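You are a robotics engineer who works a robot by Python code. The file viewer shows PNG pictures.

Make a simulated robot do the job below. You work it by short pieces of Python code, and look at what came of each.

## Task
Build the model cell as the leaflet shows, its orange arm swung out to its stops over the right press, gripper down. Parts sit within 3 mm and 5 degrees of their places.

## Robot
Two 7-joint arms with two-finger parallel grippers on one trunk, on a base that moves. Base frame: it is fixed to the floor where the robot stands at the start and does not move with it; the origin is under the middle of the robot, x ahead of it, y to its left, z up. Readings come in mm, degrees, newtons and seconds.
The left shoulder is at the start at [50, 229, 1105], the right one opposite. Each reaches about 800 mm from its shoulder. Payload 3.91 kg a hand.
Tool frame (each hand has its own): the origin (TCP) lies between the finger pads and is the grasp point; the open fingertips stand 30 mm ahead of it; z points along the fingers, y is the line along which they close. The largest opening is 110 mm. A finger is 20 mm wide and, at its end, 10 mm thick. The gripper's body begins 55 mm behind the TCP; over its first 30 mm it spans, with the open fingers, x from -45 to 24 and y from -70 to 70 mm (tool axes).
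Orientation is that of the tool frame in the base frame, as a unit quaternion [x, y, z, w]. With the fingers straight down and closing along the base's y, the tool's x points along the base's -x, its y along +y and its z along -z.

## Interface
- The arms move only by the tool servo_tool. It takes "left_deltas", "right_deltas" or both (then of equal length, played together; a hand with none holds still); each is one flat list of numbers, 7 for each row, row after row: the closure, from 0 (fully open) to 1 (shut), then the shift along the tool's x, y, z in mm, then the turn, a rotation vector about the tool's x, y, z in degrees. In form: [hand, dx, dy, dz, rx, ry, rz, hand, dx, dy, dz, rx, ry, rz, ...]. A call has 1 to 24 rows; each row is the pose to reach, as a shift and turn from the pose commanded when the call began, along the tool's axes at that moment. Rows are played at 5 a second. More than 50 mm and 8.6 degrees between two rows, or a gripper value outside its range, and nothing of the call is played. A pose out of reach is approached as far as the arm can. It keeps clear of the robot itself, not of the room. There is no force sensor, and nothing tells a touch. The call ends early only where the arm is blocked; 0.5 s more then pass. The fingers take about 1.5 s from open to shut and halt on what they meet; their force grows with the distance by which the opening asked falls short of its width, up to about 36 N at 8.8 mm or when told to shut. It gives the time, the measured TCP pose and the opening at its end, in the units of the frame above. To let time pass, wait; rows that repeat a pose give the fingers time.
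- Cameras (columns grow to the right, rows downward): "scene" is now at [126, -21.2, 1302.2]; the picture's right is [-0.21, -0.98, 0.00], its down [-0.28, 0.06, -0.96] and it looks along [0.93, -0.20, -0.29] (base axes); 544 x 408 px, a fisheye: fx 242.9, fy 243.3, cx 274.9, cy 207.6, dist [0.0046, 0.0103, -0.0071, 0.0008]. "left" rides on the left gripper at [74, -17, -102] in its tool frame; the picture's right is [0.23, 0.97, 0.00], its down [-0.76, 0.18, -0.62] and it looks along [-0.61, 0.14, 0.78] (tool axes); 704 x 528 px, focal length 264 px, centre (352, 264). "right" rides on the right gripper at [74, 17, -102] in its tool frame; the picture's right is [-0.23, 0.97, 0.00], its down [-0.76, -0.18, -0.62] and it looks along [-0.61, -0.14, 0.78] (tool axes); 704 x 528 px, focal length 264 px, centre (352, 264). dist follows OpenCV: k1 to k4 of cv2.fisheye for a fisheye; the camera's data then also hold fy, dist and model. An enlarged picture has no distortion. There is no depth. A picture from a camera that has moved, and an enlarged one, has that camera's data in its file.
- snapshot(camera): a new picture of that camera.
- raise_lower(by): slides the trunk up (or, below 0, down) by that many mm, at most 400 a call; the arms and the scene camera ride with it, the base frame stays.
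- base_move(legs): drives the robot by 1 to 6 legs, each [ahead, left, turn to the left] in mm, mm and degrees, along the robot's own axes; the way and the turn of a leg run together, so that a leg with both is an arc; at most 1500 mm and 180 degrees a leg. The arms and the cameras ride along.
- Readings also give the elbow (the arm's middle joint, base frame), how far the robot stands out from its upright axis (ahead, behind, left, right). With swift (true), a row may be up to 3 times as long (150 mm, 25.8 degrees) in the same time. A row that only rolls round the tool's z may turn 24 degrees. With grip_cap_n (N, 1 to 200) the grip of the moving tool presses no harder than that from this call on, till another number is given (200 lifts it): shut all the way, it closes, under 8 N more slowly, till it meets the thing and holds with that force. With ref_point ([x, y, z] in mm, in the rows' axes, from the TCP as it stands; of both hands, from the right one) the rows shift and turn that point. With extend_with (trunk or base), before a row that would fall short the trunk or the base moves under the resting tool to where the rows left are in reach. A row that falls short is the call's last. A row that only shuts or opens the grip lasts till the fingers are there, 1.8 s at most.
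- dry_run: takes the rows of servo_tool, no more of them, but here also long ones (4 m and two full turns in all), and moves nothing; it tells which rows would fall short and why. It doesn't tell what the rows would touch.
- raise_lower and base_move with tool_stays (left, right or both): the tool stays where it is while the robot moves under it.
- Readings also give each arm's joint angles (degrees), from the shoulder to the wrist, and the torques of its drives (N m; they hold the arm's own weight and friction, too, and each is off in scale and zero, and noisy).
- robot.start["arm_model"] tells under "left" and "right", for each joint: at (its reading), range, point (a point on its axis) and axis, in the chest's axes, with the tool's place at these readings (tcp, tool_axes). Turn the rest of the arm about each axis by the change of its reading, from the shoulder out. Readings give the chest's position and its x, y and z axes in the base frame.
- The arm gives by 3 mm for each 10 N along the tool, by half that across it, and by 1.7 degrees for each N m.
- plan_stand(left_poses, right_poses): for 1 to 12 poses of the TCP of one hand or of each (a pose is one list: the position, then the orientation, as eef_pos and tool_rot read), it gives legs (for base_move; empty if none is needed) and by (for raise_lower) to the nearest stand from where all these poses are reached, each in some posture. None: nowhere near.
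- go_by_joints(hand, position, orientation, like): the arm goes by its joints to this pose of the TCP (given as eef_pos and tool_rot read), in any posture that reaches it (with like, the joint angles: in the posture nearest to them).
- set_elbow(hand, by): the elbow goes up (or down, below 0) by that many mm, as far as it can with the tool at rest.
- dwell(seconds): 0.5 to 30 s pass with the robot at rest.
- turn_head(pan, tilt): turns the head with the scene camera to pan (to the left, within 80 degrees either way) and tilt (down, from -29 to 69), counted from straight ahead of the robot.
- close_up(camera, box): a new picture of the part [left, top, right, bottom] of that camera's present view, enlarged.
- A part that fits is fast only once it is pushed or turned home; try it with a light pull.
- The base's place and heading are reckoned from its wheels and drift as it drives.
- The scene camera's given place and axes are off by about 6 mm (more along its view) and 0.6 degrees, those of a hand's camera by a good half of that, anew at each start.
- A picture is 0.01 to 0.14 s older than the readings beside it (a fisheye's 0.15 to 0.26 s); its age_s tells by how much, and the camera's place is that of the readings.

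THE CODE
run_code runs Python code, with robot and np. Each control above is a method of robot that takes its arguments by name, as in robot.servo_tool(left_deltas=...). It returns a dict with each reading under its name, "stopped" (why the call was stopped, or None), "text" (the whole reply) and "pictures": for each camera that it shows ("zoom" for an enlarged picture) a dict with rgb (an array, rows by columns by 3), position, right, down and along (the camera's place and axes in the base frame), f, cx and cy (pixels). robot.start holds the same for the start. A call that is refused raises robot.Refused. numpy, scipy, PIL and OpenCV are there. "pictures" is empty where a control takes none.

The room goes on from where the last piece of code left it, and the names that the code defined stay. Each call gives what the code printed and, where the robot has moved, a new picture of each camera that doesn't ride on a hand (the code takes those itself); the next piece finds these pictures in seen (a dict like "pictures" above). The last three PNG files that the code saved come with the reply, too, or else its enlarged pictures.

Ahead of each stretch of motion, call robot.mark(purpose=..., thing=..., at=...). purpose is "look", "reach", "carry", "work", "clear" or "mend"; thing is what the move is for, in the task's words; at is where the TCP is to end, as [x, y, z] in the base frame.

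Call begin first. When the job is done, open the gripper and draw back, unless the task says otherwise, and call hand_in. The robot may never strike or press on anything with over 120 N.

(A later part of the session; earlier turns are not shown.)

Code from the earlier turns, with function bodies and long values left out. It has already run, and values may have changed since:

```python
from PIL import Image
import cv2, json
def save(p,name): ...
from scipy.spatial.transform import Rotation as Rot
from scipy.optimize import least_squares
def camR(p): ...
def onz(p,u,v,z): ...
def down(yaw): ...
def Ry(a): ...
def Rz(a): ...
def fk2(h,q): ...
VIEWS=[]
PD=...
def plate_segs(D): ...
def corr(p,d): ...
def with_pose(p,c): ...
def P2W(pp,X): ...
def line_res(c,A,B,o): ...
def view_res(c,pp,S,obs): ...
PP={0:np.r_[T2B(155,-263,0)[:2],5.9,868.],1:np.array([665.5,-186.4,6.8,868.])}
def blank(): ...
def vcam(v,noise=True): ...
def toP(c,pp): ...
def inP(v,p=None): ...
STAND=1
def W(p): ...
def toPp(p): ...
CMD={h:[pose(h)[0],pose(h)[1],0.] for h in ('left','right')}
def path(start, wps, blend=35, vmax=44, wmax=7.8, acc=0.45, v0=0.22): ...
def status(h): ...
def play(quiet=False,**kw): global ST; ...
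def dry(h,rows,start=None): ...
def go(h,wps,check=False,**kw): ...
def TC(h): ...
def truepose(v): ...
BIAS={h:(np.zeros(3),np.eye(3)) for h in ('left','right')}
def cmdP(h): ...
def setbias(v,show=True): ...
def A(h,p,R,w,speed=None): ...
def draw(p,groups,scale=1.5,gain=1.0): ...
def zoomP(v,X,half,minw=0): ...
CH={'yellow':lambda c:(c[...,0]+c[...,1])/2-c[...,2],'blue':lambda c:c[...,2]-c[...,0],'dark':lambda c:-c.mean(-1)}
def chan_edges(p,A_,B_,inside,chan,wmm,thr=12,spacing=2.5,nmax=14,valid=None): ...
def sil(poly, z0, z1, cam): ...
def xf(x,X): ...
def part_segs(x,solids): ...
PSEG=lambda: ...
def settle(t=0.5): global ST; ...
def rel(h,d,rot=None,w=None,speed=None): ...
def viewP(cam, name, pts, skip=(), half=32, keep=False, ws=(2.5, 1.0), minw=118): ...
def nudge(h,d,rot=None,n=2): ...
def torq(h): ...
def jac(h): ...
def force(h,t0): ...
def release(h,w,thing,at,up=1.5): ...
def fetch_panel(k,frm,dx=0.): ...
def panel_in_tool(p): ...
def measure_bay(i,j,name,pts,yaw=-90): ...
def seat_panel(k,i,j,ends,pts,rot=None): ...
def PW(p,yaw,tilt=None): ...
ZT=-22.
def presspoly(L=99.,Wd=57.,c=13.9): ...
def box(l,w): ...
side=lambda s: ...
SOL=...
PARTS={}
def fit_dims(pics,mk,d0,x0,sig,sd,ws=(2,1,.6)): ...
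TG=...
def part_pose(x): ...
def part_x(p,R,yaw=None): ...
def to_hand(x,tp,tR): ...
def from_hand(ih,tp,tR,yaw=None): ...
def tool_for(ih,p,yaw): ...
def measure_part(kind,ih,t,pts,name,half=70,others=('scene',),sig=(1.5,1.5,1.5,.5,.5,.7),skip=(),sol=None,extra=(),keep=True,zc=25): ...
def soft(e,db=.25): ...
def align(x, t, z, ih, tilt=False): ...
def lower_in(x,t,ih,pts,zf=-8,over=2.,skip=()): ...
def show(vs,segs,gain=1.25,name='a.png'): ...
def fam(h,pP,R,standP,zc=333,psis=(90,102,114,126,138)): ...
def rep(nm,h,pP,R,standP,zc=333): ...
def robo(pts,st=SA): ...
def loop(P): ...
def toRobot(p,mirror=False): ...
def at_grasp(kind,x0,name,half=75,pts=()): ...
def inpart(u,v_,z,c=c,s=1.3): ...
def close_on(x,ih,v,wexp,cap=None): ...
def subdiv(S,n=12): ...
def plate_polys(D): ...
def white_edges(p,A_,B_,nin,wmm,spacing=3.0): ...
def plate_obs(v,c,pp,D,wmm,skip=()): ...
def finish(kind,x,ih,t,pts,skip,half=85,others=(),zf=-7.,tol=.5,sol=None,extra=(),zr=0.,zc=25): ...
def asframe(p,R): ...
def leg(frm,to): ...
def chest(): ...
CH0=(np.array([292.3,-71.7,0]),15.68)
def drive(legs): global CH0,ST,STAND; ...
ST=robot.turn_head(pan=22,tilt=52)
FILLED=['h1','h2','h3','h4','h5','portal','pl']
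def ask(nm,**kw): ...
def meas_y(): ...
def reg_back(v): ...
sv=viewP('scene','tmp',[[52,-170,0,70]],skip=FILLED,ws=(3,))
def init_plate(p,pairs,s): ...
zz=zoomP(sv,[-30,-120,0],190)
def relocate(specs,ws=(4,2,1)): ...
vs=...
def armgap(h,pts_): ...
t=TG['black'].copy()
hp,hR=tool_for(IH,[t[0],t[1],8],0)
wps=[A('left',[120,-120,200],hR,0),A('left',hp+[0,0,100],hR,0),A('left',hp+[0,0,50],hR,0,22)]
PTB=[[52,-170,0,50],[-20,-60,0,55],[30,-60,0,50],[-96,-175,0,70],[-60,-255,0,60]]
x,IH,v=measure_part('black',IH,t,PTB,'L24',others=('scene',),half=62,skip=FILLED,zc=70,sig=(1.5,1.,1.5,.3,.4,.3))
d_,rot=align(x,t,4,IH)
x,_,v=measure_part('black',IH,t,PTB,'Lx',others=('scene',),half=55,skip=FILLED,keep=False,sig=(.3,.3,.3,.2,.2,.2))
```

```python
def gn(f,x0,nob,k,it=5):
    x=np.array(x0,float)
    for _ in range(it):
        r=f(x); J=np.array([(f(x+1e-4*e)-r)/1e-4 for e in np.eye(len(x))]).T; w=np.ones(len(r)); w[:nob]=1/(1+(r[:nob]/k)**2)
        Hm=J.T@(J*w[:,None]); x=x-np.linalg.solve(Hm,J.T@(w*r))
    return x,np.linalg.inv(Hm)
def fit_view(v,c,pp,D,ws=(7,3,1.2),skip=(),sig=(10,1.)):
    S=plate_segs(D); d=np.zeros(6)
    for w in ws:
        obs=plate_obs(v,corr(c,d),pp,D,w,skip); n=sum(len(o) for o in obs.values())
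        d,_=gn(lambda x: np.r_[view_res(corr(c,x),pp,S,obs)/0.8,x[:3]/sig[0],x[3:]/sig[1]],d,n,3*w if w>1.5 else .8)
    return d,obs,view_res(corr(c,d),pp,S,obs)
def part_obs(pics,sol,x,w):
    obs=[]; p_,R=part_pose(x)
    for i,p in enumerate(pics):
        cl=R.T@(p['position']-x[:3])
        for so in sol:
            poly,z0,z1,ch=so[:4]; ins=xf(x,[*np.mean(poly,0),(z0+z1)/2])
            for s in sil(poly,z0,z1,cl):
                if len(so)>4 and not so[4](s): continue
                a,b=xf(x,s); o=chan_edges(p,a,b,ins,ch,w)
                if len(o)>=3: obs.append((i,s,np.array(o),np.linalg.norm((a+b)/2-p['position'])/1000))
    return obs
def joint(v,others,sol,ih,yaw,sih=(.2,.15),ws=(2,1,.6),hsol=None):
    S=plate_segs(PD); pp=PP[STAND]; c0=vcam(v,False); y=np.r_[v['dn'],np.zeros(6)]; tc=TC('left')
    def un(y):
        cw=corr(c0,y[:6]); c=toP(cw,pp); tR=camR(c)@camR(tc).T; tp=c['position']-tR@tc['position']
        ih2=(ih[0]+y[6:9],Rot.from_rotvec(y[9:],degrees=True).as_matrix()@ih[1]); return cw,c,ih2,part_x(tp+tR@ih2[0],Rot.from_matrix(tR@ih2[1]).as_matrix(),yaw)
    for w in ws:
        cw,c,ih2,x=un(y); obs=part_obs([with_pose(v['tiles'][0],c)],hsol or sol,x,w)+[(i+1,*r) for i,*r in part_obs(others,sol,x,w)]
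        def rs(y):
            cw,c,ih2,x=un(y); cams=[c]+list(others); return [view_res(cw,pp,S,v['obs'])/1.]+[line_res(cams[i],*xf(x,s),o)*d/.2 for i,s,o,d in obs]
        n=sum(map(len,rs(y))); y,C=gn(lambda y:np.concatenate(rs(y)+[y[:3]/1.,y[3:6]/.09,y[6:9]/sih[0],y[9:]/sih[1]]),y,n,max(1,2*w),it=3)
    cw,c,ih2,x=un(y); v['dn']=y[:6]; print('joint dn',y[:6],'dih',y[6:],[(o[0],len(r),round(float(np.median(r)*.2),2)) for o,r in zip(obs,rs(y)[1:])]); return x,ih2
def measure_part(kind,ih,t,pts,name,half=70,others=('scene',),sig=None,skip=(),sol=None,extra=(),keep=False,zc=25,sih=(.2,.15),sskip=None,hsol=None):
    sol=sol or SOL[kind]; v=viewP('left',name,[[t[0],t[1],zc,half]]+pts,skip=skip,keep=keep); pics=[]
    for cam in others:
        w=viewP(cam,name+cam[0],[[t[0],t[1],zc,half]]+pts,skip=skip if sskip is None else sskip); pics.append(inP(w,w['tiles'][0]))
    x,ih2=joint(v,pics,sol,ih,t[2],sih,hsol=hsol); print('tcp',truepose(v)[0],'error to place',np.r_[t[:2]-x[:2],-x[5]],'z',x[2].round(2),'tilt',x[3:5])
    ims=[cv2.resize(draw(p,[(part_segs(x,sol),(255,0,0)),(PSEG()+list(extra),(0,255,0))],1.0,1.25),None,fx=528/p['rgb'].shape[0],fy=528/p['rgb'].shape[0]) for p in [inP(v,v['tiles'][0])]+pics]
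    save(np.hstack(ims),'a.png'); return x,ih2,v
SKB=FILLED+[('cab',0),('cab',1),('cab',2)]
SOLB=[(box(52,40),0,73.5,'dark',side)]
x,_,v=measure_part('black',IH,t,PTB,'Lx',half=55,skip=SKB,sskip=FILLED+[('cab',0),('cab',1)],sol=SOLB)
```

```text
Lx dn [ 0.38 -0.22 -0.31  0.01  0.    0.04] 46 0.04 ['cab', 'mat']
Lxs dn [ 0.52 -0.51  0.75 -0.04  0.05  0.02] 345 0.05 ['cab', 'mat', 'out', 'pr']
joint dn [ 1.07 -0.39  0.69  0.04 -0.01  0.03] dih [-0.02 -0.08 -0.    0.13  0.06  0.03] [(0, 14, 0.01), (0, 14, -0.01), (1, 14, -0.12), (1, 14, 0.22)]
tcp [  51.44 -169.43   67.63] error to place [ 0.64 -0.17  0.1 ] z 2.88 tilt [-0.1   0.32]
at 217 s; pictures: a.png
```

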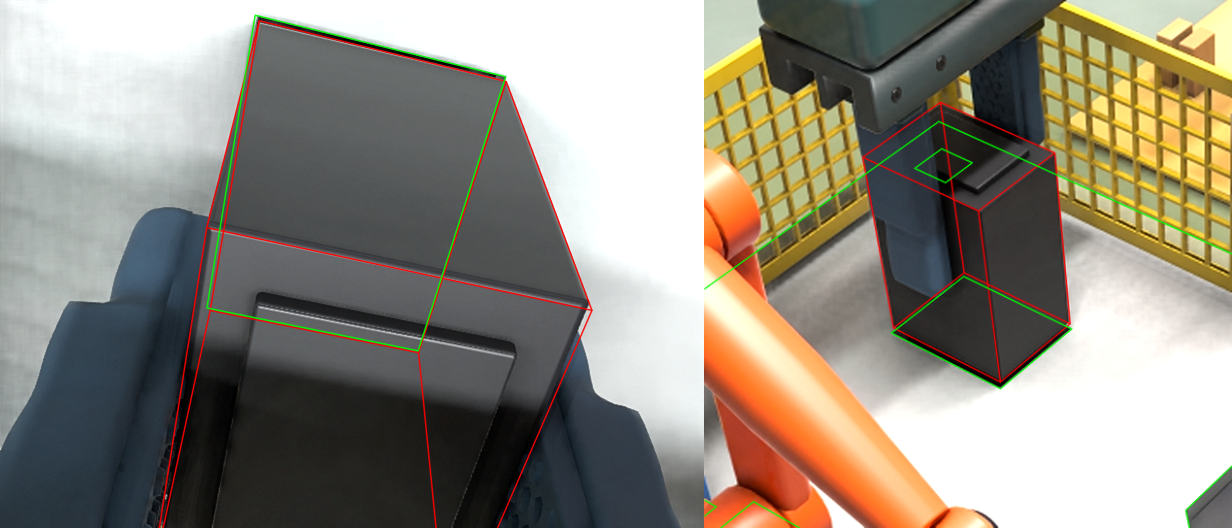

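```python
def finish(kind,x,ih,t,pts,skip,half=85,zf=-7.,tol=.42,zr=0.,**kw):
    for it in range(3):
        e=t[:2]-x[:2]
        if np.abs(e).max()<tol and abs(x[5])<.35 and x[2]<zr+4: break
        d_,rot=align(x,t,zr+1.5,ih); d_[:2]=np.where(np.abs(e)<1.2,e*.55,d_[:2]); nudge('left',d_,rot)
        x,_,v=measure_part(kind,ih,t,pts,'Lx',half=half,skip=skip,**kw)
    else:
        if np.abs(t[:2]-x[:2]).max()>tol+.15: print('not lined up'); return x,None
    t0=torq('left'); e=(t[:2]-x[:2])*.4; z0=ST['left_eef_pos'][2]
    go('left',[rel('left',[*e,zf-2-x[2]],speed=3.2)],v0=.05); settle(); print('F',force('left',t0),'went down',z0-ST['left_eef_pos'][2])
    x,_,v=measure_part(kind,ih,t,pts,'Lx',half=half,skip=skip,**kw); return x,v
x,v=finish('black',x,IH,t,PTB,SKB,half=55,sskip=FILLED+[('cab',0),('cab',1)],sol=SOLB)
```

```text
left P [  53.7 -170.    66. ] err [ 2.6 -0.6  2.6] [-0.11 -0.    0.36] w 39.6 q [ 84.  36. -94.  51. -89.  81. -88.] chest z 1205.4 t 217.7
Lx dn [ 0.49 -1.04 -0.6   0.03  0.01  0.02] 46 0.03 ['cab', 'mat']
Lxs dn [ 0.53 -0.51  0.75 -0.04  0.05  0.02] 346 0.05 ['cab', 'mat', 'out', 'pr']
joint dn [ 0.89 -1.09 -0.05  0.05 -0.    0.02] dih [-0.02 -0.05  0.    0.1   0.05  0.04] [(0, 13, 0.01), (0, 14, -0.01), (1, 14, -0.1), (1, 14, 0.22)]
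tcp [  51.46 -169.33   66.31] error to place [ 0.57 -0.19  0.17] z 1.56 tilt [-0.16  0.27]
left P [  54.4 -170.2   66.3] err [ 3.  -0.6  2.9] [-0.12  0.11  0.26] w 39.6 q [ 84.  35. -94.  50. -89.  81. -89.] chest z 1205.4 t 218.7
Lx dn [ 0.12 -0.97 -0.34  0.08 -0.04  0.08] 46 0.04 ['cab', 'mat']
Lxs dn [ 0.52 -0.5   0.76 -0.04  0.05  0.02] 345 0.05 ['cab', 'mat', 'out', 'pr']
joint dn [ 0.7  -1.14  0.46  0.09 -0.04  0.05] dih [-0.01 -0.04  0.    0.08  0.07  0.03] [(0, 14, 0.0), (0, 14, -0.01), (1, 14, -0.1), (1, 14, 0.25)]
tcp [  52.71 -169.63   65.94] error to place [-0.73  0.09  0.1 ] z 1.17 tilt [-0.14  0.24]
left P [  53.9 -168.9   66.9] err [2.8 0.6 3.2] [-0.11 -0.01  0.24] w 39.6 q [ 84.  35. -94.  51. -89.  81. -88.] chest z 1205.4 t 219.9
Lx dn [ 0.3  -0.45 -0.31  0.    0.01  0.02] 46 0.03 ['cab', 'mat']
Lxs dn [ 0.48 -0.5   0.72 -0.04  0.05  0.02] 345 0.04 ['cab', 'mat', 'out', 'pr']
joint dn [ 1.41 -0.76  1.36  0.04  0.    0.01] dih [-0.04 -0.05  0.    0.09  0.05  0.02] [(0, 13, 0.0), (0, 14, -0.01), (1, 14, -0.11), (1, 14, 0.2)]
tcp [  51.52 -169.39   66.37] error to place [ 0.53 -0.12  0.14] z 1.62 tilt [-0.16  0.29]
left P [  53.3 -168.9   58.4] err [2.  0.6 5.3] [-0.11 -0.01  0.24] w 39.6 q [ 83.  35. -94.  50. -89.  80. -89.] chest z 1205.4 t 221.1
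F [-1.33  0.37 -3.23] went down 8.5
Lx dn [ 1.21 -0.47 -0.95  0.04  0.03  0.05] 46 0.03 ['cab', 'mat']
Lxs dn [ 0.62 -0.4   0.77 -0.02  0.04  0.02] 345 0.05 ['cab', 'mat', 'out', 'pr']
joint dn [ 1.99 -0.64  0.1   0.06  0.02  0.04] dih [-0.01 -0.06  0.    0.08  0.08  0.03] [(0, 12, 0.0), (0, 13, -0.01), (1, 13, -0.07), (1, 12, 0.25)]
tcp [  51.7  -169.53   57.37] error to place [ 0.28 -0.11  0.12] z -7.41 tilt [-0.04  0.24]
at 222 s; pictures: scene, a.png
```

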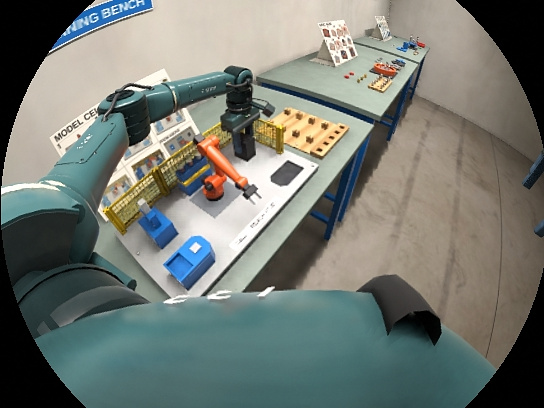

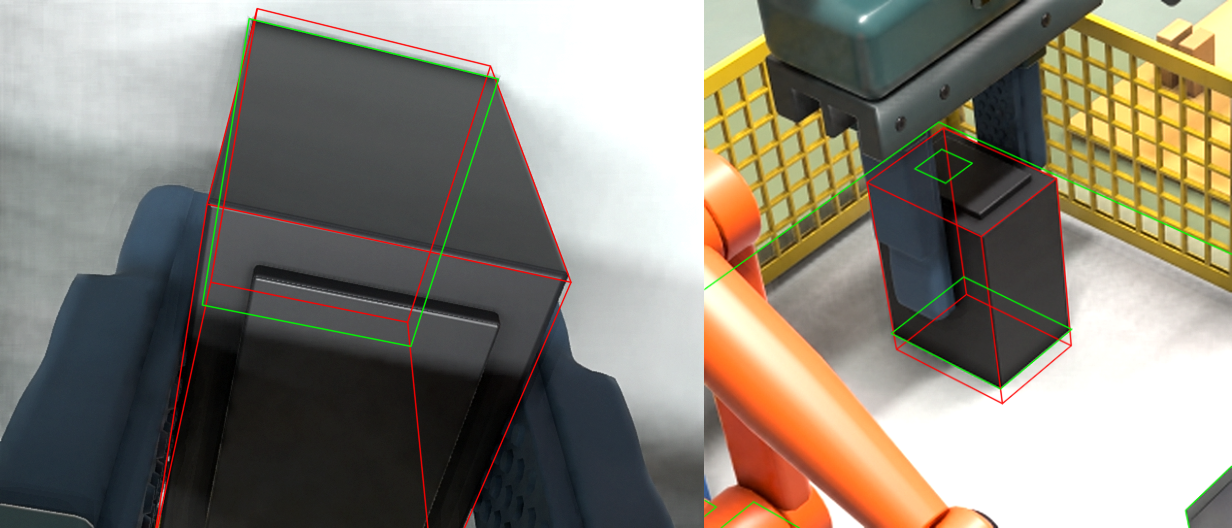

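```python
release('left',60,'black cabinet',[52,-170,190],up=2.0); FILLED.append('cab')
xb=PARTS['pressB'][1].copy(); xb[2]=ZT; yb=xb[6]+180; gp=np.r_[xb[:2],26]; BIAS['left']=(np.array([.5,-1.,3.]),Rot.from_rotvec([0,0,.25],degrees=True).as_matrix())
robot.mark(purpose='reach',thing='second press body',at=W(gp).tolist())
wps=[rel('left',[0,0,50],speed=22),A('left',[60,-165,190],0,70),A('left',[135,-70,200],8,82),A('left',[170,370,190],55,82),A('left',gp+[0,0,120],yb,82),A('left',gp+[0,0,60],yb,82),A('left',gp,yb,82,16)]
go('left',wps,blend=[0,30,50,90,45,0],check=True); settle()
x,IH,v,c=at_grasp('press',xb,'L25',half=75)
```

```text
left P [369.9 445.7  25.9] err [0.1 0.1 2.9] [ 0.32 -0.02  0.11] w 81.9 q [ 106.  109. -123.   47.  -81.   73.  -87.] chest z 1207.0 t 228.7
part [ 370.68  443.85  -21.01   -0.05   -0.02   -0.91 -100.87] sd [0.07 0.07 0.11 0.08 0.08 0.09] [(10, -0.01), (7, -0.0), (13, -0.01), (11, 0.01), (13, -0.0)]
tcp [369.02 444.55  26.36] part-tcp [  1.67  -0.7  -47.37] turn -0.9073676150270169 in hand [ 0.5  -1.82 47.37] [  -0.29    0.03 -179.23]
at 229 s; pictures: scene, a.png
```

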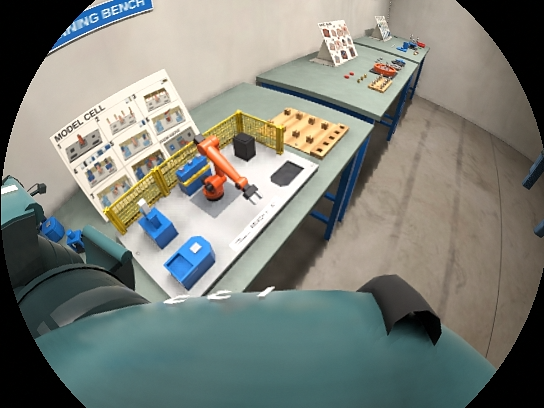

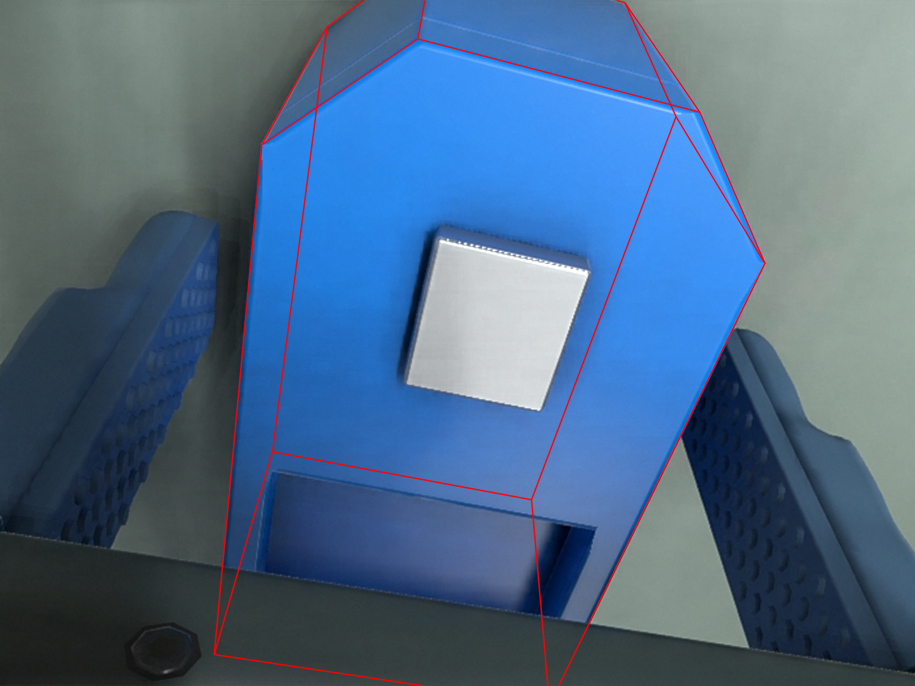

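```python
IH=close_on(x,IH,v,58); print(IH)
t=TG['pr'].copy(); hp,hR=tool_for(IH,[t[0],t[1],9],t[2]); BIAS['left']=(np.array([1.,0,2.5]),Rot.from_rotvec([0,0,.2],degrees=True).as_matrix())
robot.mark(purpose='carry',thing='second press body to the front right recess',at=W(hp-[0,0,16]).tolist())
wps=[rel('left',[0,0,25],speed=14),A('left',[345,432,150],70,0),A('left',[160,200,264],5,0),A('left',[-90,-165,264],-82,0),A('left',hp+[0,0,90],hR,0),A('left',hp,hR,0,18)]
go('left',wps,blend=[0,60,90,55,10],check=True); settle(); armgap('left',[[22,-5,191],[-30,-5,165]])
PTR=[[-96,-130,0,50],[-153,-130,0,60],[-153,-220,0,60],[-30,-60,0,50],[-100,-262,0,60]]
x,IH,v=measure_part('press',IH,t,PTR,'L26',half=80,skip=FILLED,sih=(1.,.4),keep=True,zc=15)
```

```text
left P [370.5 445.3  27.4] err [-0.6  0.1  4.4] [ 0.16 -0.01  0.29] w 57.9 q [ 106.  109. -124.   47.  -81.   73.  -88.] chest z 1207.0 t 230.6
turned -0.7690948145676941
(array([ 0.  ,  0.  , 47.37]), array([[ 1.,  0., -0.],
       [ 0., -1.,  0.],
       [-0., -0., -1.]]))
left P [ -95.2 -175.8   57.6] err [ 2.2 -0.7  3.7] [ 0.16  0.17 -0.02] w 57.9 q [  80.   28.  -90.   66.  -96.   83. -156.] chest z 1204.5 t 238.4
elbow [  9. 103. 286.] wrist [ -94. -177.  248.] gap to axis [ 96. 106.]
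L26 dn [-0.49  0.48 -0.81 -0.02 -0.08  0.02] 62 0.13 ['out', 'pr']
L26s dn [ 0.45 -0.29  0.91 -0.01  0.05  0.03] 299 0.04 ['mat', 'out', 'pr']
joint dn [-0.69  0.44 -0.57  0.01 -0.06  0.07] dih [ 0.67 -0.07  0.04 -0.04  0.19  0.22] [(0, 10, 0.0), (0, 7, 0.01), (0, 9, -0.04), (0, 14, -0.03), (0, 7, 0.02), (0, 11, -0.03), (0, 13, 0.04), (1, 11, -0.29), (1, 7, -0.06), (1, 13, -0.09), (1, 11, -0.03), (1, 7, -0.02), (1, 11, -0.13), (1, 14, 0.05)]
tcp [ -95.88 -176.43   57.42] error to place [-0.45  0.71  0.45] z 10.03 tilt [-0.11 -0.4 ]
at 239 s; pictures: scene, a.png
```

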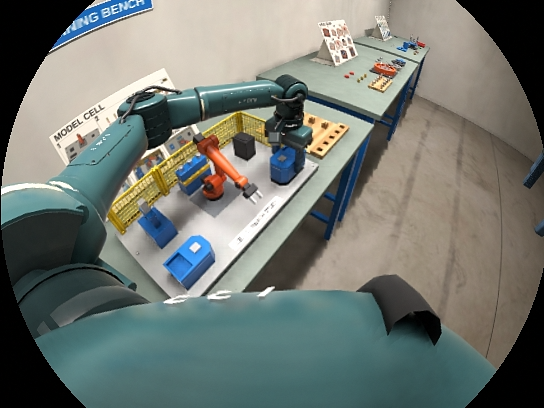

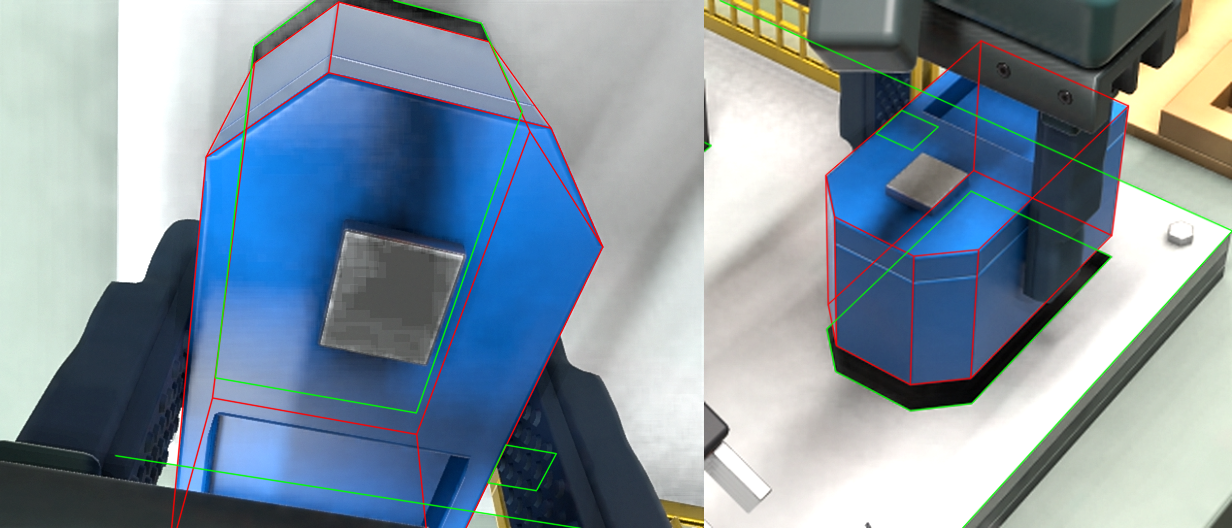

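```python
d_,rot=align(x,t,1.8,IH); go('left',[rel('left',d_,rot,speed=5)]); settle()
x,_,v=measure_part('press',IH,t,PTR,'Lx',half=80,skip=FILLED,zc=15)
x,v=finish('press',x,IH,t,PTR,FILLED,half=80,zc=15,tol=.62)
```

```text
left P [ -94.8 -176.6   49.4] err [ 2.9 -1.9  3.7] [ 0.17 -0.15  0.25] w 57.9 q [  80.   28.  -90.   66.  -96.   82. -155.] chest z 1204.5 t 239.7
Lx dn [ 0.18 -1.23 -0.98  0.01 -0.09  0.06] 61 0.11 ['out', 'pr']
Lxs dn [ 0.47 -0.19  0.91 -0.    0.05  0.03] 285 0.03 ['mat', 'out', 'pr']
joint dn [ 0.02 -1.11 -1.07  0.03 -0.04  0.09] dih [-0.03  0.02 -0.06 -0.01  0.02  0.01] [(0, 11, -0.04), (0, 7, 0.03), (0, 9, -0.03), (0, 14, -0.04), (0, 6, -0.0), (0, 11, -0.02), (0, 13, 0.05), (1, 11, -0.39), (1, 6, -0.05), (1, 13, -0.07), (1, 11, -0.04), (1, 7, -0.06), (1, 10, -0.1), (1, 14, 0.02)]
tcp [ -96.26 -175.56   49.21] error to place [-0.1 -0.1 -0.1] z 1.87 tilt [-0.14 -0.38]
left P [ -94.3 -175.6   39.8] err [ 3.3 -0.9  5. ] [-0.16 -0.01  0.25] w 57.9 q [  79.   28.  -90.   66.  -97.   81. -155.] chest z 1204.6 t 241.2
F [-1.95 -0.12 -4.83] went down 8.300000000000068
Lx dn [-0.36 -0.25 -0.97 -0.   -0.09  0.06] 41 0.1 ['out', 'pr']
Lxs dn [ 0.57 -0.45  1.   -0.02  0.05  0.03] 151 0.06 ['mat', 'out', 'pr']
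joint dn [-0.46 -0.44 -0.53  0.   -0.09  0.04] dih [-0.03  0.05  0.05 -0.05 -0.02  0.03] [(0, 11, -0.0), (0, 7, 0.01), (0, 13, -0.02), (0, 5, -0.66), (0, 11, 0.0), (0, 13, 0.04), (1, 11, -0.04), (1, 13, -0.08), (1, 13, 0.03)]
tcp [ -96.55 -174.83   40.6 ] error to place [ 0.26 -0.54 -0.08] z -6.85 tilt [-0.06  0.01]
at 242 s; pictures: scene, a.png
```

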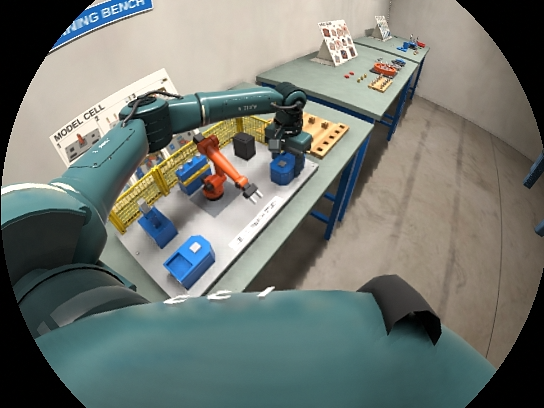

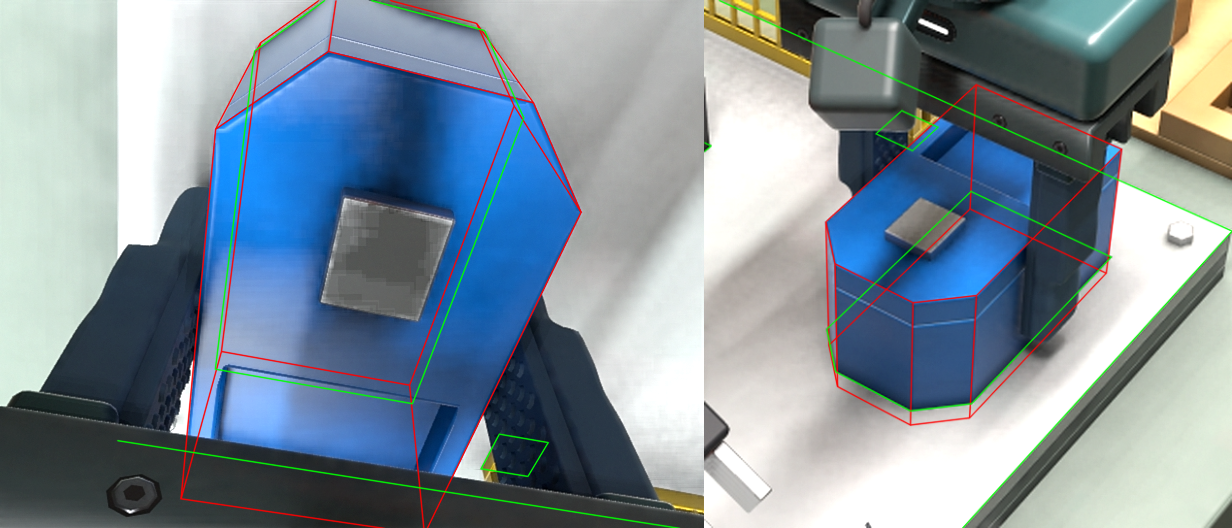

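```python
PRESS_R=x.copy()
release('left',80,'second press body',[-96,-175,250],up=2.0); FILLED.append('pr')
xh=PARTS['head2'][1].copy(); xh[2]=ZT; yh=xh[6]+180; RH=down(yh)@Ry(20); gp=np.r_[xh[:2],28]; BIAS['left']=(np.array([-.3,-.5,3.]),np.eye(3))
robot.mark(purpose='reach',thing='far press head',at=W(gp).tolist())
wps=[rel('left',[0,0,45],speed=22),A('left',[-96,-175,130],-90,75),A('left',[-85,-160,250],-70,70),A('left',[150,190,250],down(55)@Ry(8),62),A('left',gp+[-45,-25,135],RH,60),A('left',gp+[-12,2,65],RH,60),A('left',gp,RH,60,14)]
rows=path(CMD['left'],wps,blend=[0,20,50,90,45,15]); d=dry('left',rows)
```

```text
dry left 45 left hand would fall short: row 15 (row 15: joint 7 at its end (1 is at the shoulder); short by 32.0 mm and 207.0 degrees; another posture of the arm reaches the last pose; with extend_with the robot looks for a place from which the rows are in reach)
at 243 s; pictures: scene
```

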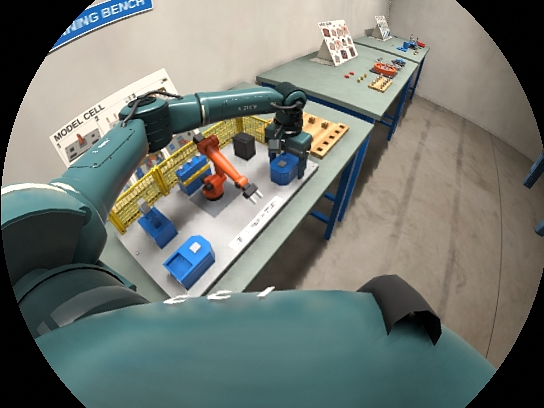

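```python
def rows_to(p0,R0_,plist):
    out=[]; prev=np.zeros(3)
    for (p,R,g) in plist:
        rv=Rot.from_matrix(R0_.T@R).as_rotvec(degrees=True); n=np.linalg.norm(rv)
        if n>1e-6:
            alt=rv*(1-360/n)
            if np.linalg.norm(alt-prev)<np.linalg.norm(rv-prev): rv=alt
        prev=rv; out+=[float(g)]+list(map(float,R0_.T@(np.array(p)-p0)))+list(map(float,rv))
    return out
d=dry('left',rows)
```

```text
dry left 45 every row is in reach
at 243 s; pictures: scene
```

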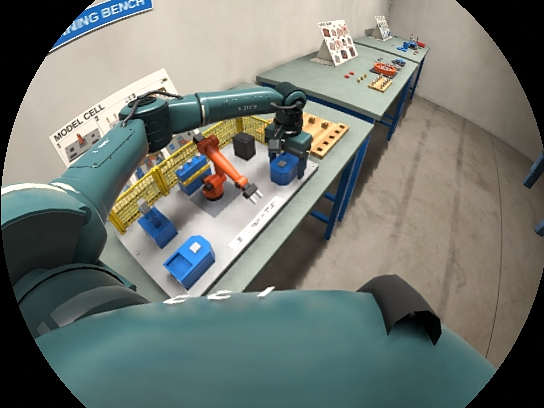

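```python
print(len(rows), rows[0], rows[-1]); print(SOL['head']); print(xh,gp); print(RH); print(TG); print(FILLED); print(BIAS); status('left')
```

```text
45 (array([ 578.08, -384.21,  925.87]), array([[-0.09,  1.  ,  0.  ],
       [ 1.  ,  0.09,  0.  ],
       [ 0.  ,  0.  , -1.  ]]), 0.2727272727272727) (array([1020.11,  376.62,  896.54]), array([[ 0.94, -0.1 ,  0.34],
       [-0.09, -1.  , -0.03],
       [ 0.34, -0.  , -0.94]]), 0.4545454545454546)
[([(-23.0, -17.5), (23.0, -17.5), (23.0, 17.5), (-23.0, 17.5)], 0, 10, 'dark', <function notop.<locals>.<lambda> at 0x7fa6156091c0>), ([(-23.0, -17.5), (23.0, -17.5), (23.0, 17.5), (-23.0, 17.5)], 50, 58, 'blue', <function <lambda> at 0x7fa61560ade0>)]
[406.82 545.82 -22.     0.     0.     0.   -10.48] [406.82 545.82  28.  ]
[[ 0.92 -0.18  0.34]
 [-0.17 -0.98 -0.06]
 [ 0.34  0.   -0.94]]
{'portal': array([ 36.51, 169.87,   0.  ]), 'yellow': array([85.48,  0.  , 90.  ]), 'black': array([  51.55, -169.9 ,    0.  ]), 'pl': array([-96.34, 174.88, -90.  ]), 'pr': array([ -96.34, -174.88,   90.  ])}
['h1', 'h2', 'h3', 'h4', 'h5', 'portal', 'pl', 'back', 'cab', 'pr']
{'left': (array([-0.3, -0.5,  3. ]), array([[1., 0., 0.],
       [0., 1., 0.],
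       [0., 0., 1.]])), 'right': (array([0., 0., 0.]), array([[1., 0., 0.],
       [0., 1., 0.],
       [0., 0., 1.]]))}
left P [ -94.3 -175.5   39.6] err [ 3.3 -0.8  2.8] [-0.16 -0.01  0.25] w 79.7 q [  79.   28.  -90.   66.  -97.   81. -155.] chest z 1204.5 t 242.6
at 243 s; pictures: none, as the robot has not moved
```

```python
for r in rows: 
    R=Rz(PP[STAND][2]).T@r[1]; print(toPp(r[0]).round(0), R[:,2].round(2), round(np.degrees(np.arctan2(R[1,1],R[0,1]))-90), round(110*(1-r[2])))
save(seen['scene']['rgb'],'a.png')
```

```text
[ -98. -174.   54.] [ 0.  0. -1.] -90 80
[ -98. -174.   76.] [ 0.  0. -1.] -90 80
[ -97. -174.  102.] [ 0.  0. -1.] -90 78
[ -94. -172.  144.] [ 0.  0. -1.] -87 74
[ -90. -167.  186.] [ 0.  0. -1.] -80 73
[ -83. -157.  225.] [ 0.  0. -1.] -73 71
[ -73. -142.  242.] [-0.01  0.   -1.  ] -65 70
[ -61. -124.  247.] [-0.02  0.   -1.  ] -57 69
[ -47. -103.  247.] [-0.03 -0.   -1.  ] -50 69
[-32. -82. 247.] [-0.04 -0.   -1.  ] -42 68
[-18. -60. 247.] [-0.05 -0.01 -1.  ] -35 68
[ -4. -39. 247.] [-0.06 -0.01 -1.  ] -27 67
[ 11. -17. 247.] [-0.06 -0.02 -1.  ] -19 67
[ 25.   4. 247.] [-0.07 -0.03 -1.  ] -12 66
[ 39.  25. 247.] [-0.08 -0.04 -1.  ] -4 66
[ 54.  47. 247.] [-0.08 -0.05 -1.  ] 4 65
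[ 68.  68. 247.] [-0.09 -0.06 -0.99] 11 65
[ 82.  89. 247.] [-0.09 -0.07 -0.99] 19 64
[ 97. 111. 247.] [-0.09 -0.08 -0.99] 27 64
[111. 132. 247.] [-0.09 -0.09 -0.99] 34 63
[125. 153. 246.] [-0.09 -0.1  -0.99] 42 63
[139. 175. 244.] [-0.08 -0.11 -0.99] 49 62
[153. 196. 241.] [-0.07 -0.12 -0.99] 57 62
[168. 218. 238.] [-0.05 -0.14 -0.99] 65 62
[182. 240. 233.] [-0.02 -0.16 -0.99] 72 62
[196. 262. 228.] [ 0.01 -0.18 -0.98] 80 62
[210. 284. 222.] [ 0.04 -0.19 -0.98] 87 61
[224. 306. 217.] [ 0.07 -0.2  -0.98] -265 61
[238. 328. 211.] [ 0.1  -0.2  -0.97] -257 61
[252. 350. 205.] [ 0.13 -0.2  -0.97] -250 61
[267. 372. 199.] [ 0.17 -0.2  -0.97] -242 61
[281. 394. 193.] [ 0.2  -0.19 -0.96] -235 61
[295. 416. 188.] [ 0.23 -0.18 -0.96] -227 61
[309. 438. 182.] [ 0.26 -0.16 -0.95] -219 61
[323. 460. 176.] [ 0.28 -0.14 -0.95] -212 60
[337. 482. 170.] [ 0.3  -0.11 -0.95] -204 60
[351. 503. 163.] [ 0.32 -0.09 -0.94] -196 60
[365. 522. 148.] [ 0.34 -0.06 -0.94] -190 60
[383. 539. 115.] [ 0.34 -0.06 -0.94] -190 60
[394. 547.  92.] [ 0.34 -0.06 -0.94] -190 60
[397. 548.  78.] [ 0.34 -0.06 -0.94] -190 60
[400. 548.  65.] [ 0.34 -0.06 -0.94] -190 60
[402. 547.  51.] [ 0.34 -0.06 -0.94] -190 60
[405. 547.  38.] [ 0.34 -0.06 -0.94] -190 60
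[407. 546.  25.] [ 0.34 -0.06 -0.94] -190 60
at 243 s; pictures: a.png
```

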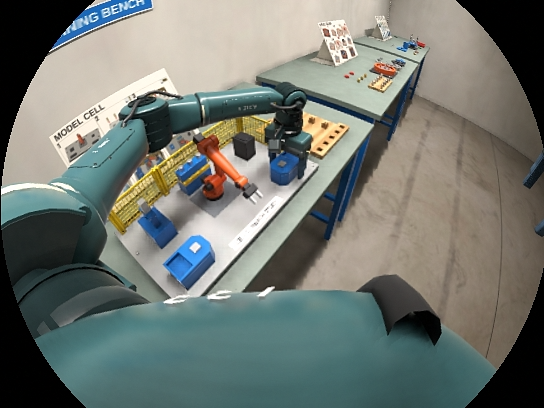

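```python
robot.mark(purpose='reach',thing='far press head',at=W(gp).tolist())
play(left=rows); settle(); x,IH,v,c=at_grasp('head',xh,'L27',half=55)
save(v['full']['rgb'],'b.png')
```

```text
left P [404.5 548.6  28.7] err [-2.8  2.1  3.7] [-0.11 -0.18  0.26] w 60.2 q [ 120.  123. -109.   43. -101.   63.  -13.] chest z 1205.2 t 252.6
part [407.97 545.58 -24.     0.26   0.22  -0.81 -10.48] sd [0.06 0.06 0.17 0.07 0.08 0.13] [(9, -0.27), (2, -0.36), (6, 0.15), (4, 0.08), (14, 0.24), (3, 0.03), (14, -0.19), (3, 0.09)]
tcp [407.53 547.53  28.91] part-tcp [  0.45  -1.95 -52.91] turn -0.8097531278803636 in hand [-17.58   1.77  49.91] [  31.79    0.23 -176.07]
at 253 s; pictures: scene, a.png, b.png
```

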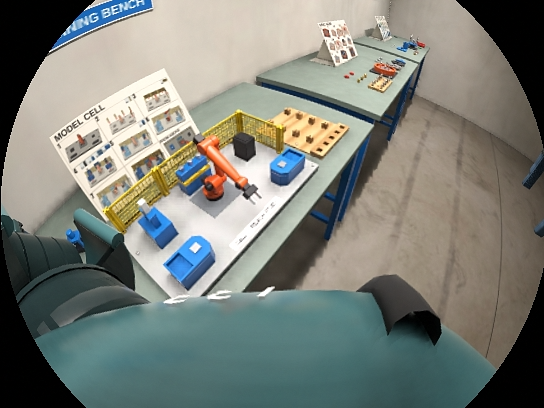

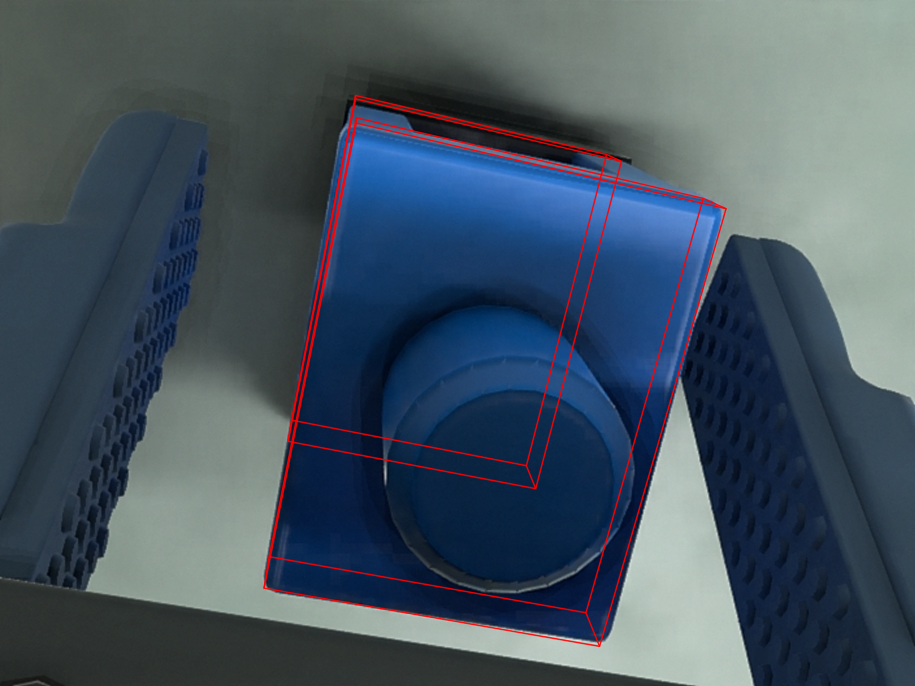

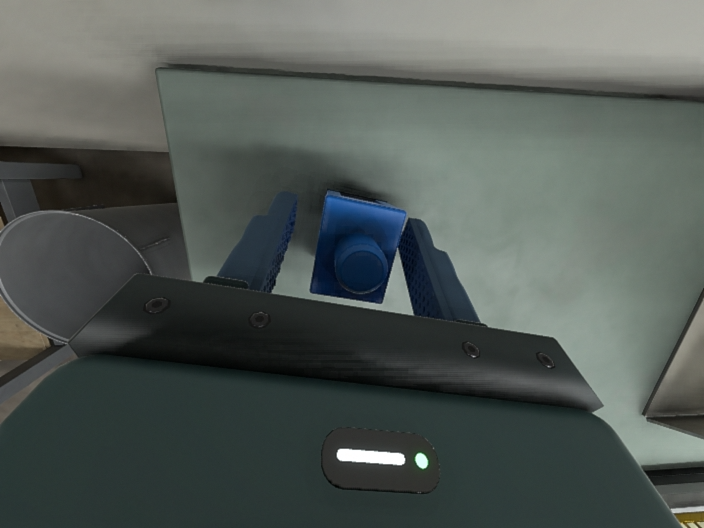

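```python
play(left=[rel('left',[0.3,-1.7,0],[0,0,-0.7]),rel('left',[0.3,-1.7,0],[0,0,-0.7],w=0)]); settle()
x,IH,v,c=at_grasp('head',np.r_[x[:2],-22,0,0,0,x[6]+x[5]],'L28',half=55); print(ST['left_width'])
```

```text
left P [405.5 547.3  27.8] err [-2.2  2.5  2.8] [-0.12 -0.18  0.38] w 35.2 q [ 120.  123. -109.   43. -101.   63.  -13.] chest z 1205.2 t 253.9
part [407.41 545.94 -26.09   0.06   0.19   0.77 -11.29] sd [0.06 0.1  0.19 0.09 0.08 0.17] [(9, -0.11), (2, -0.2), (3, 0.23), (8, 1.05), (3, -0.09), (5, 0.08), (3, -0.17), (14, -0.04)]
tcp [407.13 545.63  28.05] part-tcp [  0.28   0.31 -54.14] turn 0.7691347660937456 in hand [-18.46  -0.39  50.9 ] [-31.73  -0.23 176.87]
35.2
at 254 s; pictures: scene, a.png
```

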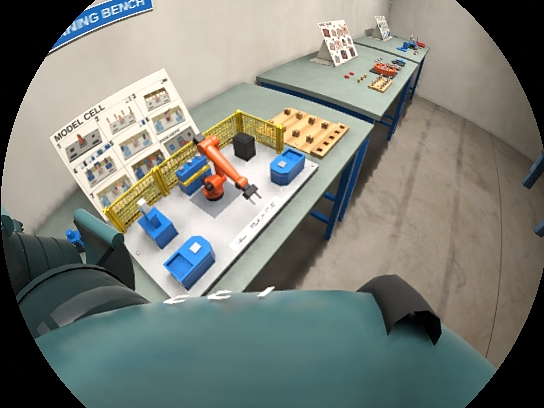

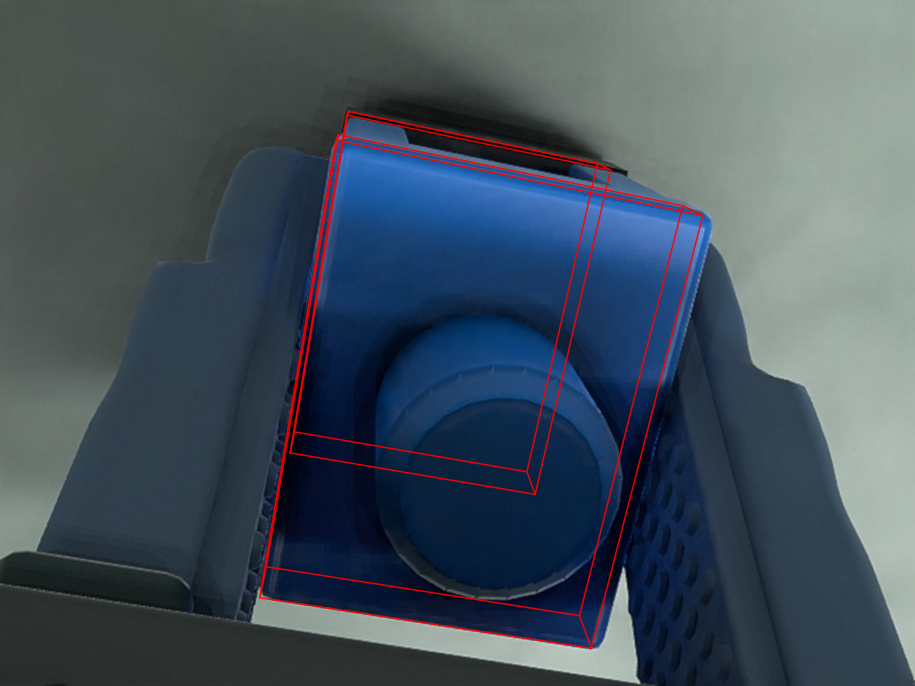

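```python
tp,tR=truepose(v)
save(cv2.resize(cv2.convertScaleAbs(c['rgb'],alpha=2.0),None,fx=2,fy=2,interpolation=cv2.INTER_CUBIC),'a.png')
for nm,u,z in [('top FL',(337,137),36),('top FR',(712,217),36),('top NL',(261,597),36),('top NR',(600,651),36),('base FL',(347,113),-12),('base FR',(627,171),-12)]:
    q=onz(c,u[0]/1.3,u[1]/1.3,z); print(nm,Rz(-10.8).T@(q-tp))
print(Rz(-10.8).T@(c['position']-tp), Rot.from_matrix(tR@(down(169.2)@Ry(20)).T).as_rotvec(degrees=True))
```

```text
top FL [23.93 17.79  7.95]
top FR [ 23.85 -16.77   7.95]
top NL [-20.7   17.53   7.95]
top NR [-20.77 -17.1    7.95]
base FL [ 23.63  17.93 -40.05]
base FR [ 23.86 -18.31 -40.05]
[ 31.84  15.81 119.85] [-0.06 -0.15 -0.05]
at 254 s; pictures: a.png
```

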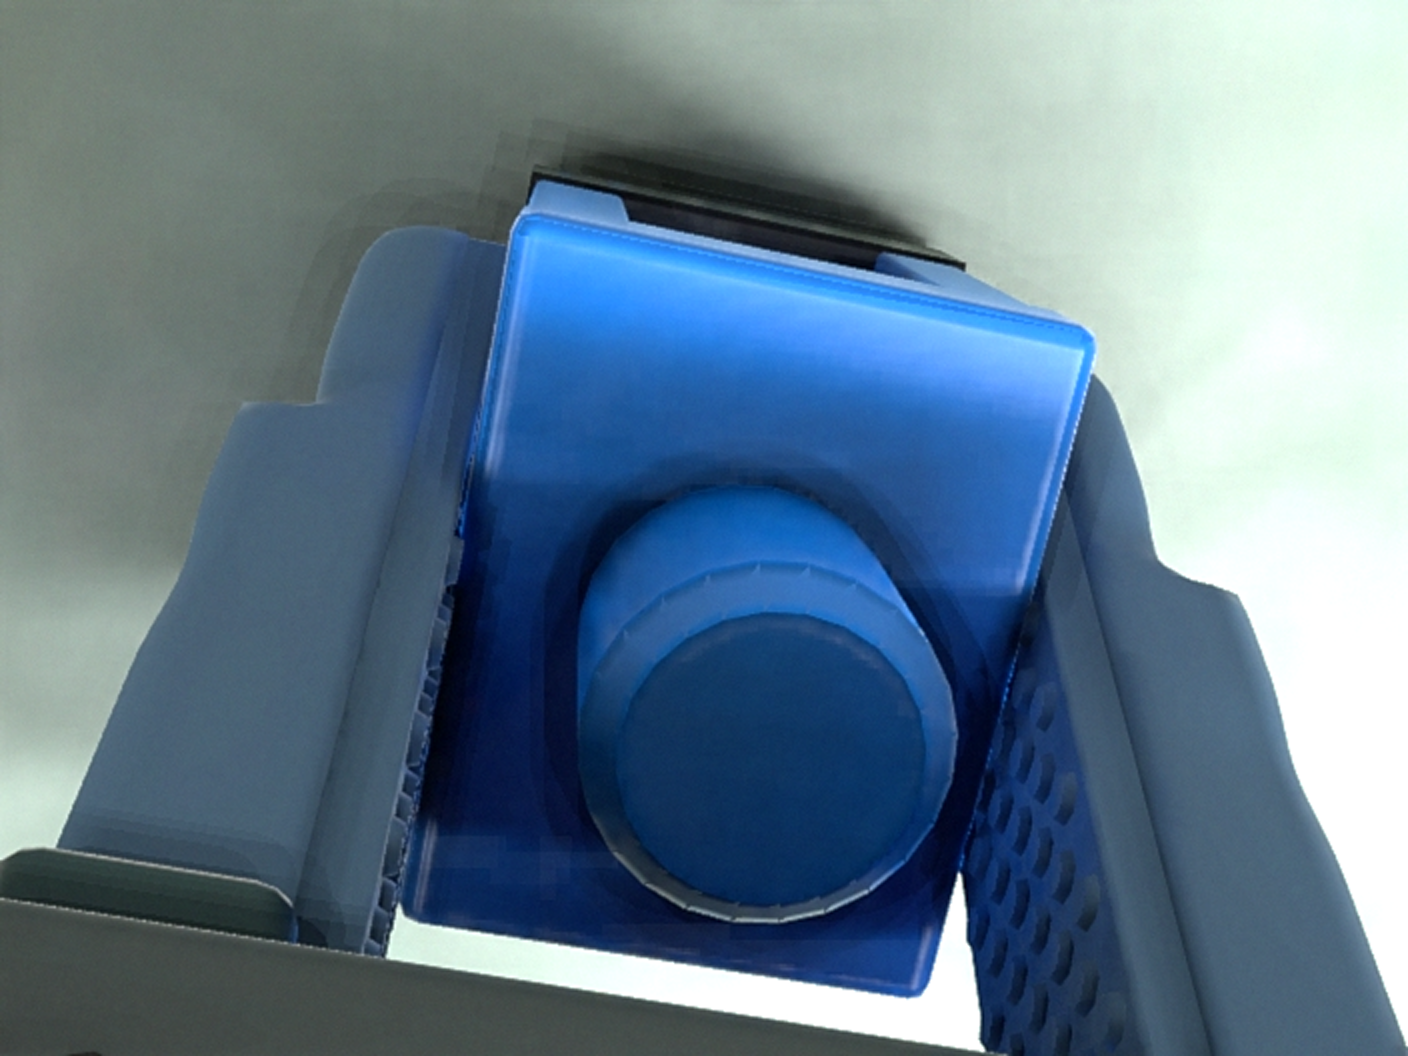

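```python
R0=down(180)@Ry(20)
xg=np.r_[tp[:2]+(Rz(-10.8)@[0.5,0,0])[:2],-22,0,0,0,-10.8]
ihm=to_hand(xg,tp,tR); IH=(ihm[0],R0.T); print(IH[0], R0@IH[0])
print(SOL.keys()); print(SOL['press'] if 'press' in SOL else SOL['pr']); print(PRESS_R); print(PD); print(CH.keys())
vs=viewP('scene','S40',[[-96,-185,40,60]]+[[x_,y_,0] for x_,y_ in [(-170,-230),(-170,0),(-170,230),(-170,-120),(-170,120),(-60,250),(100,250)]],skip=FILLED)
p=inP(vs,vs['tiles'][0])
def rect(cx,cy,lx,ly,z): 
    q=[(cx-lx/2,cy-ly/2,z),(cx+lx/2,cy-ly/2,z),(cx+lx/2,cy+ly/2,z),(cx-lx/2,cy+ly/2,z)]; return [[q[i],q[(i+1)%4]] for i in range(4)]
save(draw(p,[(rect(-96.5,-201.2,47,37,48),(255,0,0))],2.0,1.3),'a.png')
```

```text
[-16.78  -0.03  47.16] [  0.36   0.03 -50.05]
dict_keys(['portal', 'yellow', 'black', 'press', 'head'])
[([(-49.8, -28.9), (35.8, -28.9), (49.8, -14.899999999999999), (49.8, 14.899999999999999), (35.8, 28.9), (-49.8, 28.9)], 0, 55, 'blue')]
[ -96.6  -174.34   -6.85   -0.06    0.01    0.08   90.  ]
{'hx': np.float64(153.4429490091236), 'hy': np.float64(261.8892740297987), 'hs': np.float64(16.504907962762367), 'hX': np.float64(131.5480972416488), 'hp': np.float64(159.93931543877395), 'a0': np.float64(-1.971042525330381), 'a1': np.float64(75.03670650846594), 'a2': np.float64(141.3905101481606), 'a3': np.float64(198.48764939438746), 'b0': np.float64(64.97731876916811), 'b1': np.float64(106.07096849854501), 'b2': np.float64(45.561800376755286), 'c0': np.float64(25.03720025667023), 'c1': np.float64(78.10885166284775), 'c2': np.float64(-190.52275949472173), 'c3': np.float64(-149.37914555258254), 'p0': np.float64(-125.91863658099386), 'p1': np.float64(-66.83094095092497), 'p2': np.float64(124.42225050157666), 'p3': np.float64(225.46050668332285), 'pc': np.float64(14.340820704903871), 'm0': np.float64(-43.33719020116794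), 'm1': np.float64(56.355727990420384), 'm2': np.float64(54.892101896815355)}
dict_keys(['yellow', 'blue', 'dark'])
S40 dn [ 0.44 -0.24  0.67 -0.01  0.05  0.05] 130 0.04 ['out']
at 254 s; pictures: a.png
```

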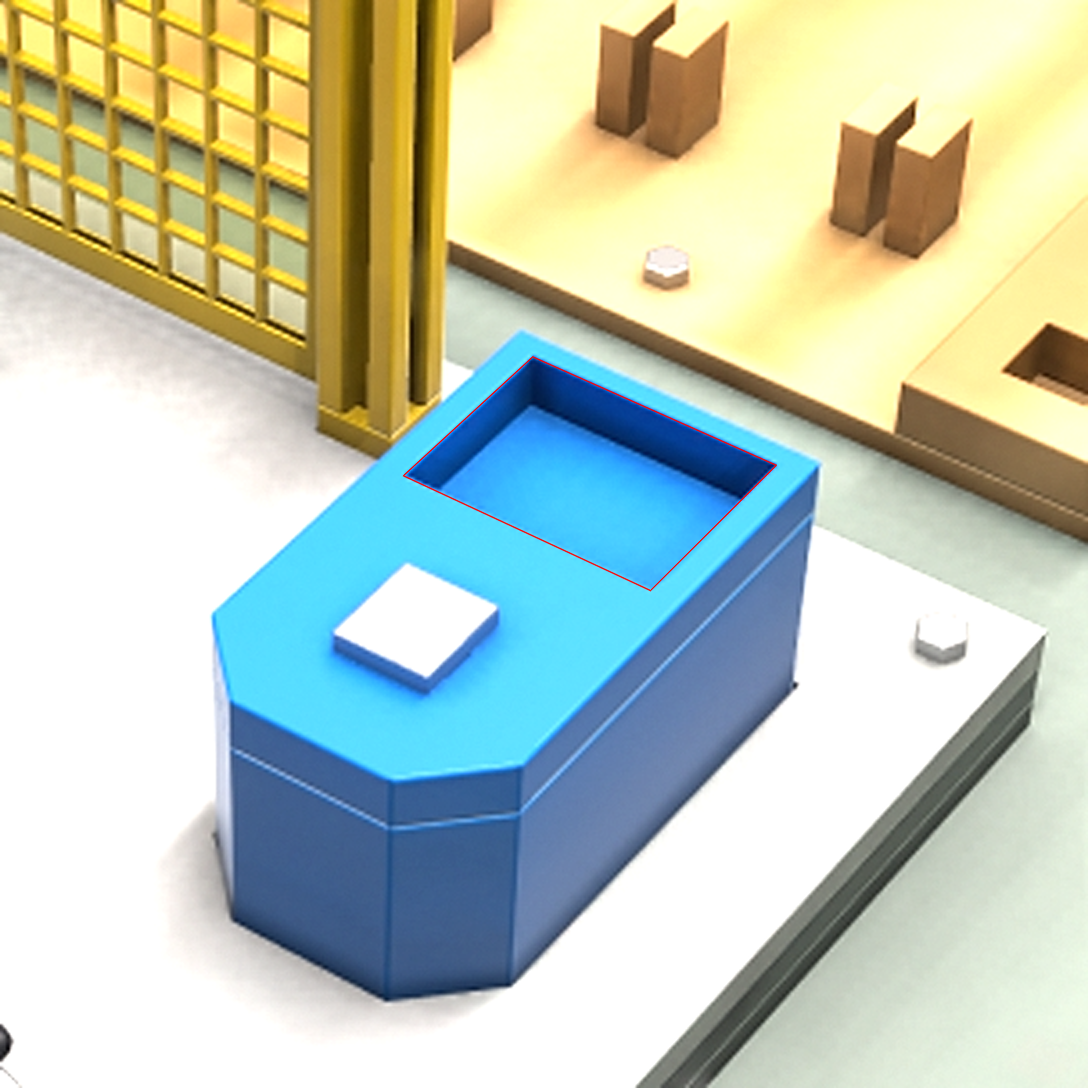

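```python
PK=np.array([-96.5,-201.2,0.])
hp,hR=tool_for(IH,[*PK[:2],48+7],0); print(hp)
BIAS['left']=(np.array([-0.3,-0.5,3.]),np.eye(3))
p0,Rc=cmdP('left')
wps=[rel('left',[0,0,25],speed=16),rel('left',[-8,-8,110]),A('left',[150,190,272],down(174)@Ry(20),0),A('left',[-70,-150,278],hR,0),A('left',[hp[0],hp[1],215],hR,0),A('left',hp+[0,0,35],hR,0),A('left',hp,hR,0,14)]
rows=path(CMD['left'],wps,blend=[10,50,80,45,25,10]); d=dry('left',rows)
for r in rows: print(toPp(r[0]).round(0),end=' ')
```

```text
[ -96.86 -201.23  105.05]
dry left 30 every row is in reach
[407. 545.  40.] [407. 544.  57.] [404. 541.  89.] [394. 528. 129.] [372. 498. 150.] [347. 464. 163.] [323. 431. 176.] [299. 397. 189.] [275. 363. 202.] [250. 330. 215.] [226. 296. 228.] [202. 262. 241.] [178. 228. 253.] [153. 193. 262.] [129. 157. 268.] [105. 121. 270.] [ 82.  85. 271.] [ 58.  48. 272.] [ 34.  11. 272.] [ 11. -25. 273.] [-13. -62. 273.] [-37. -98. 274.] [ -60. -135.  272.] [ -79. -168.  252.] [ -93. -193.  219.] [ -97. -201.  177.] [ -97. -201.  145.] [ -97. -201.  129.] [ -97. -201.  115.] [ -97. -201.  102.]
at 254 s; pictures: scene
```

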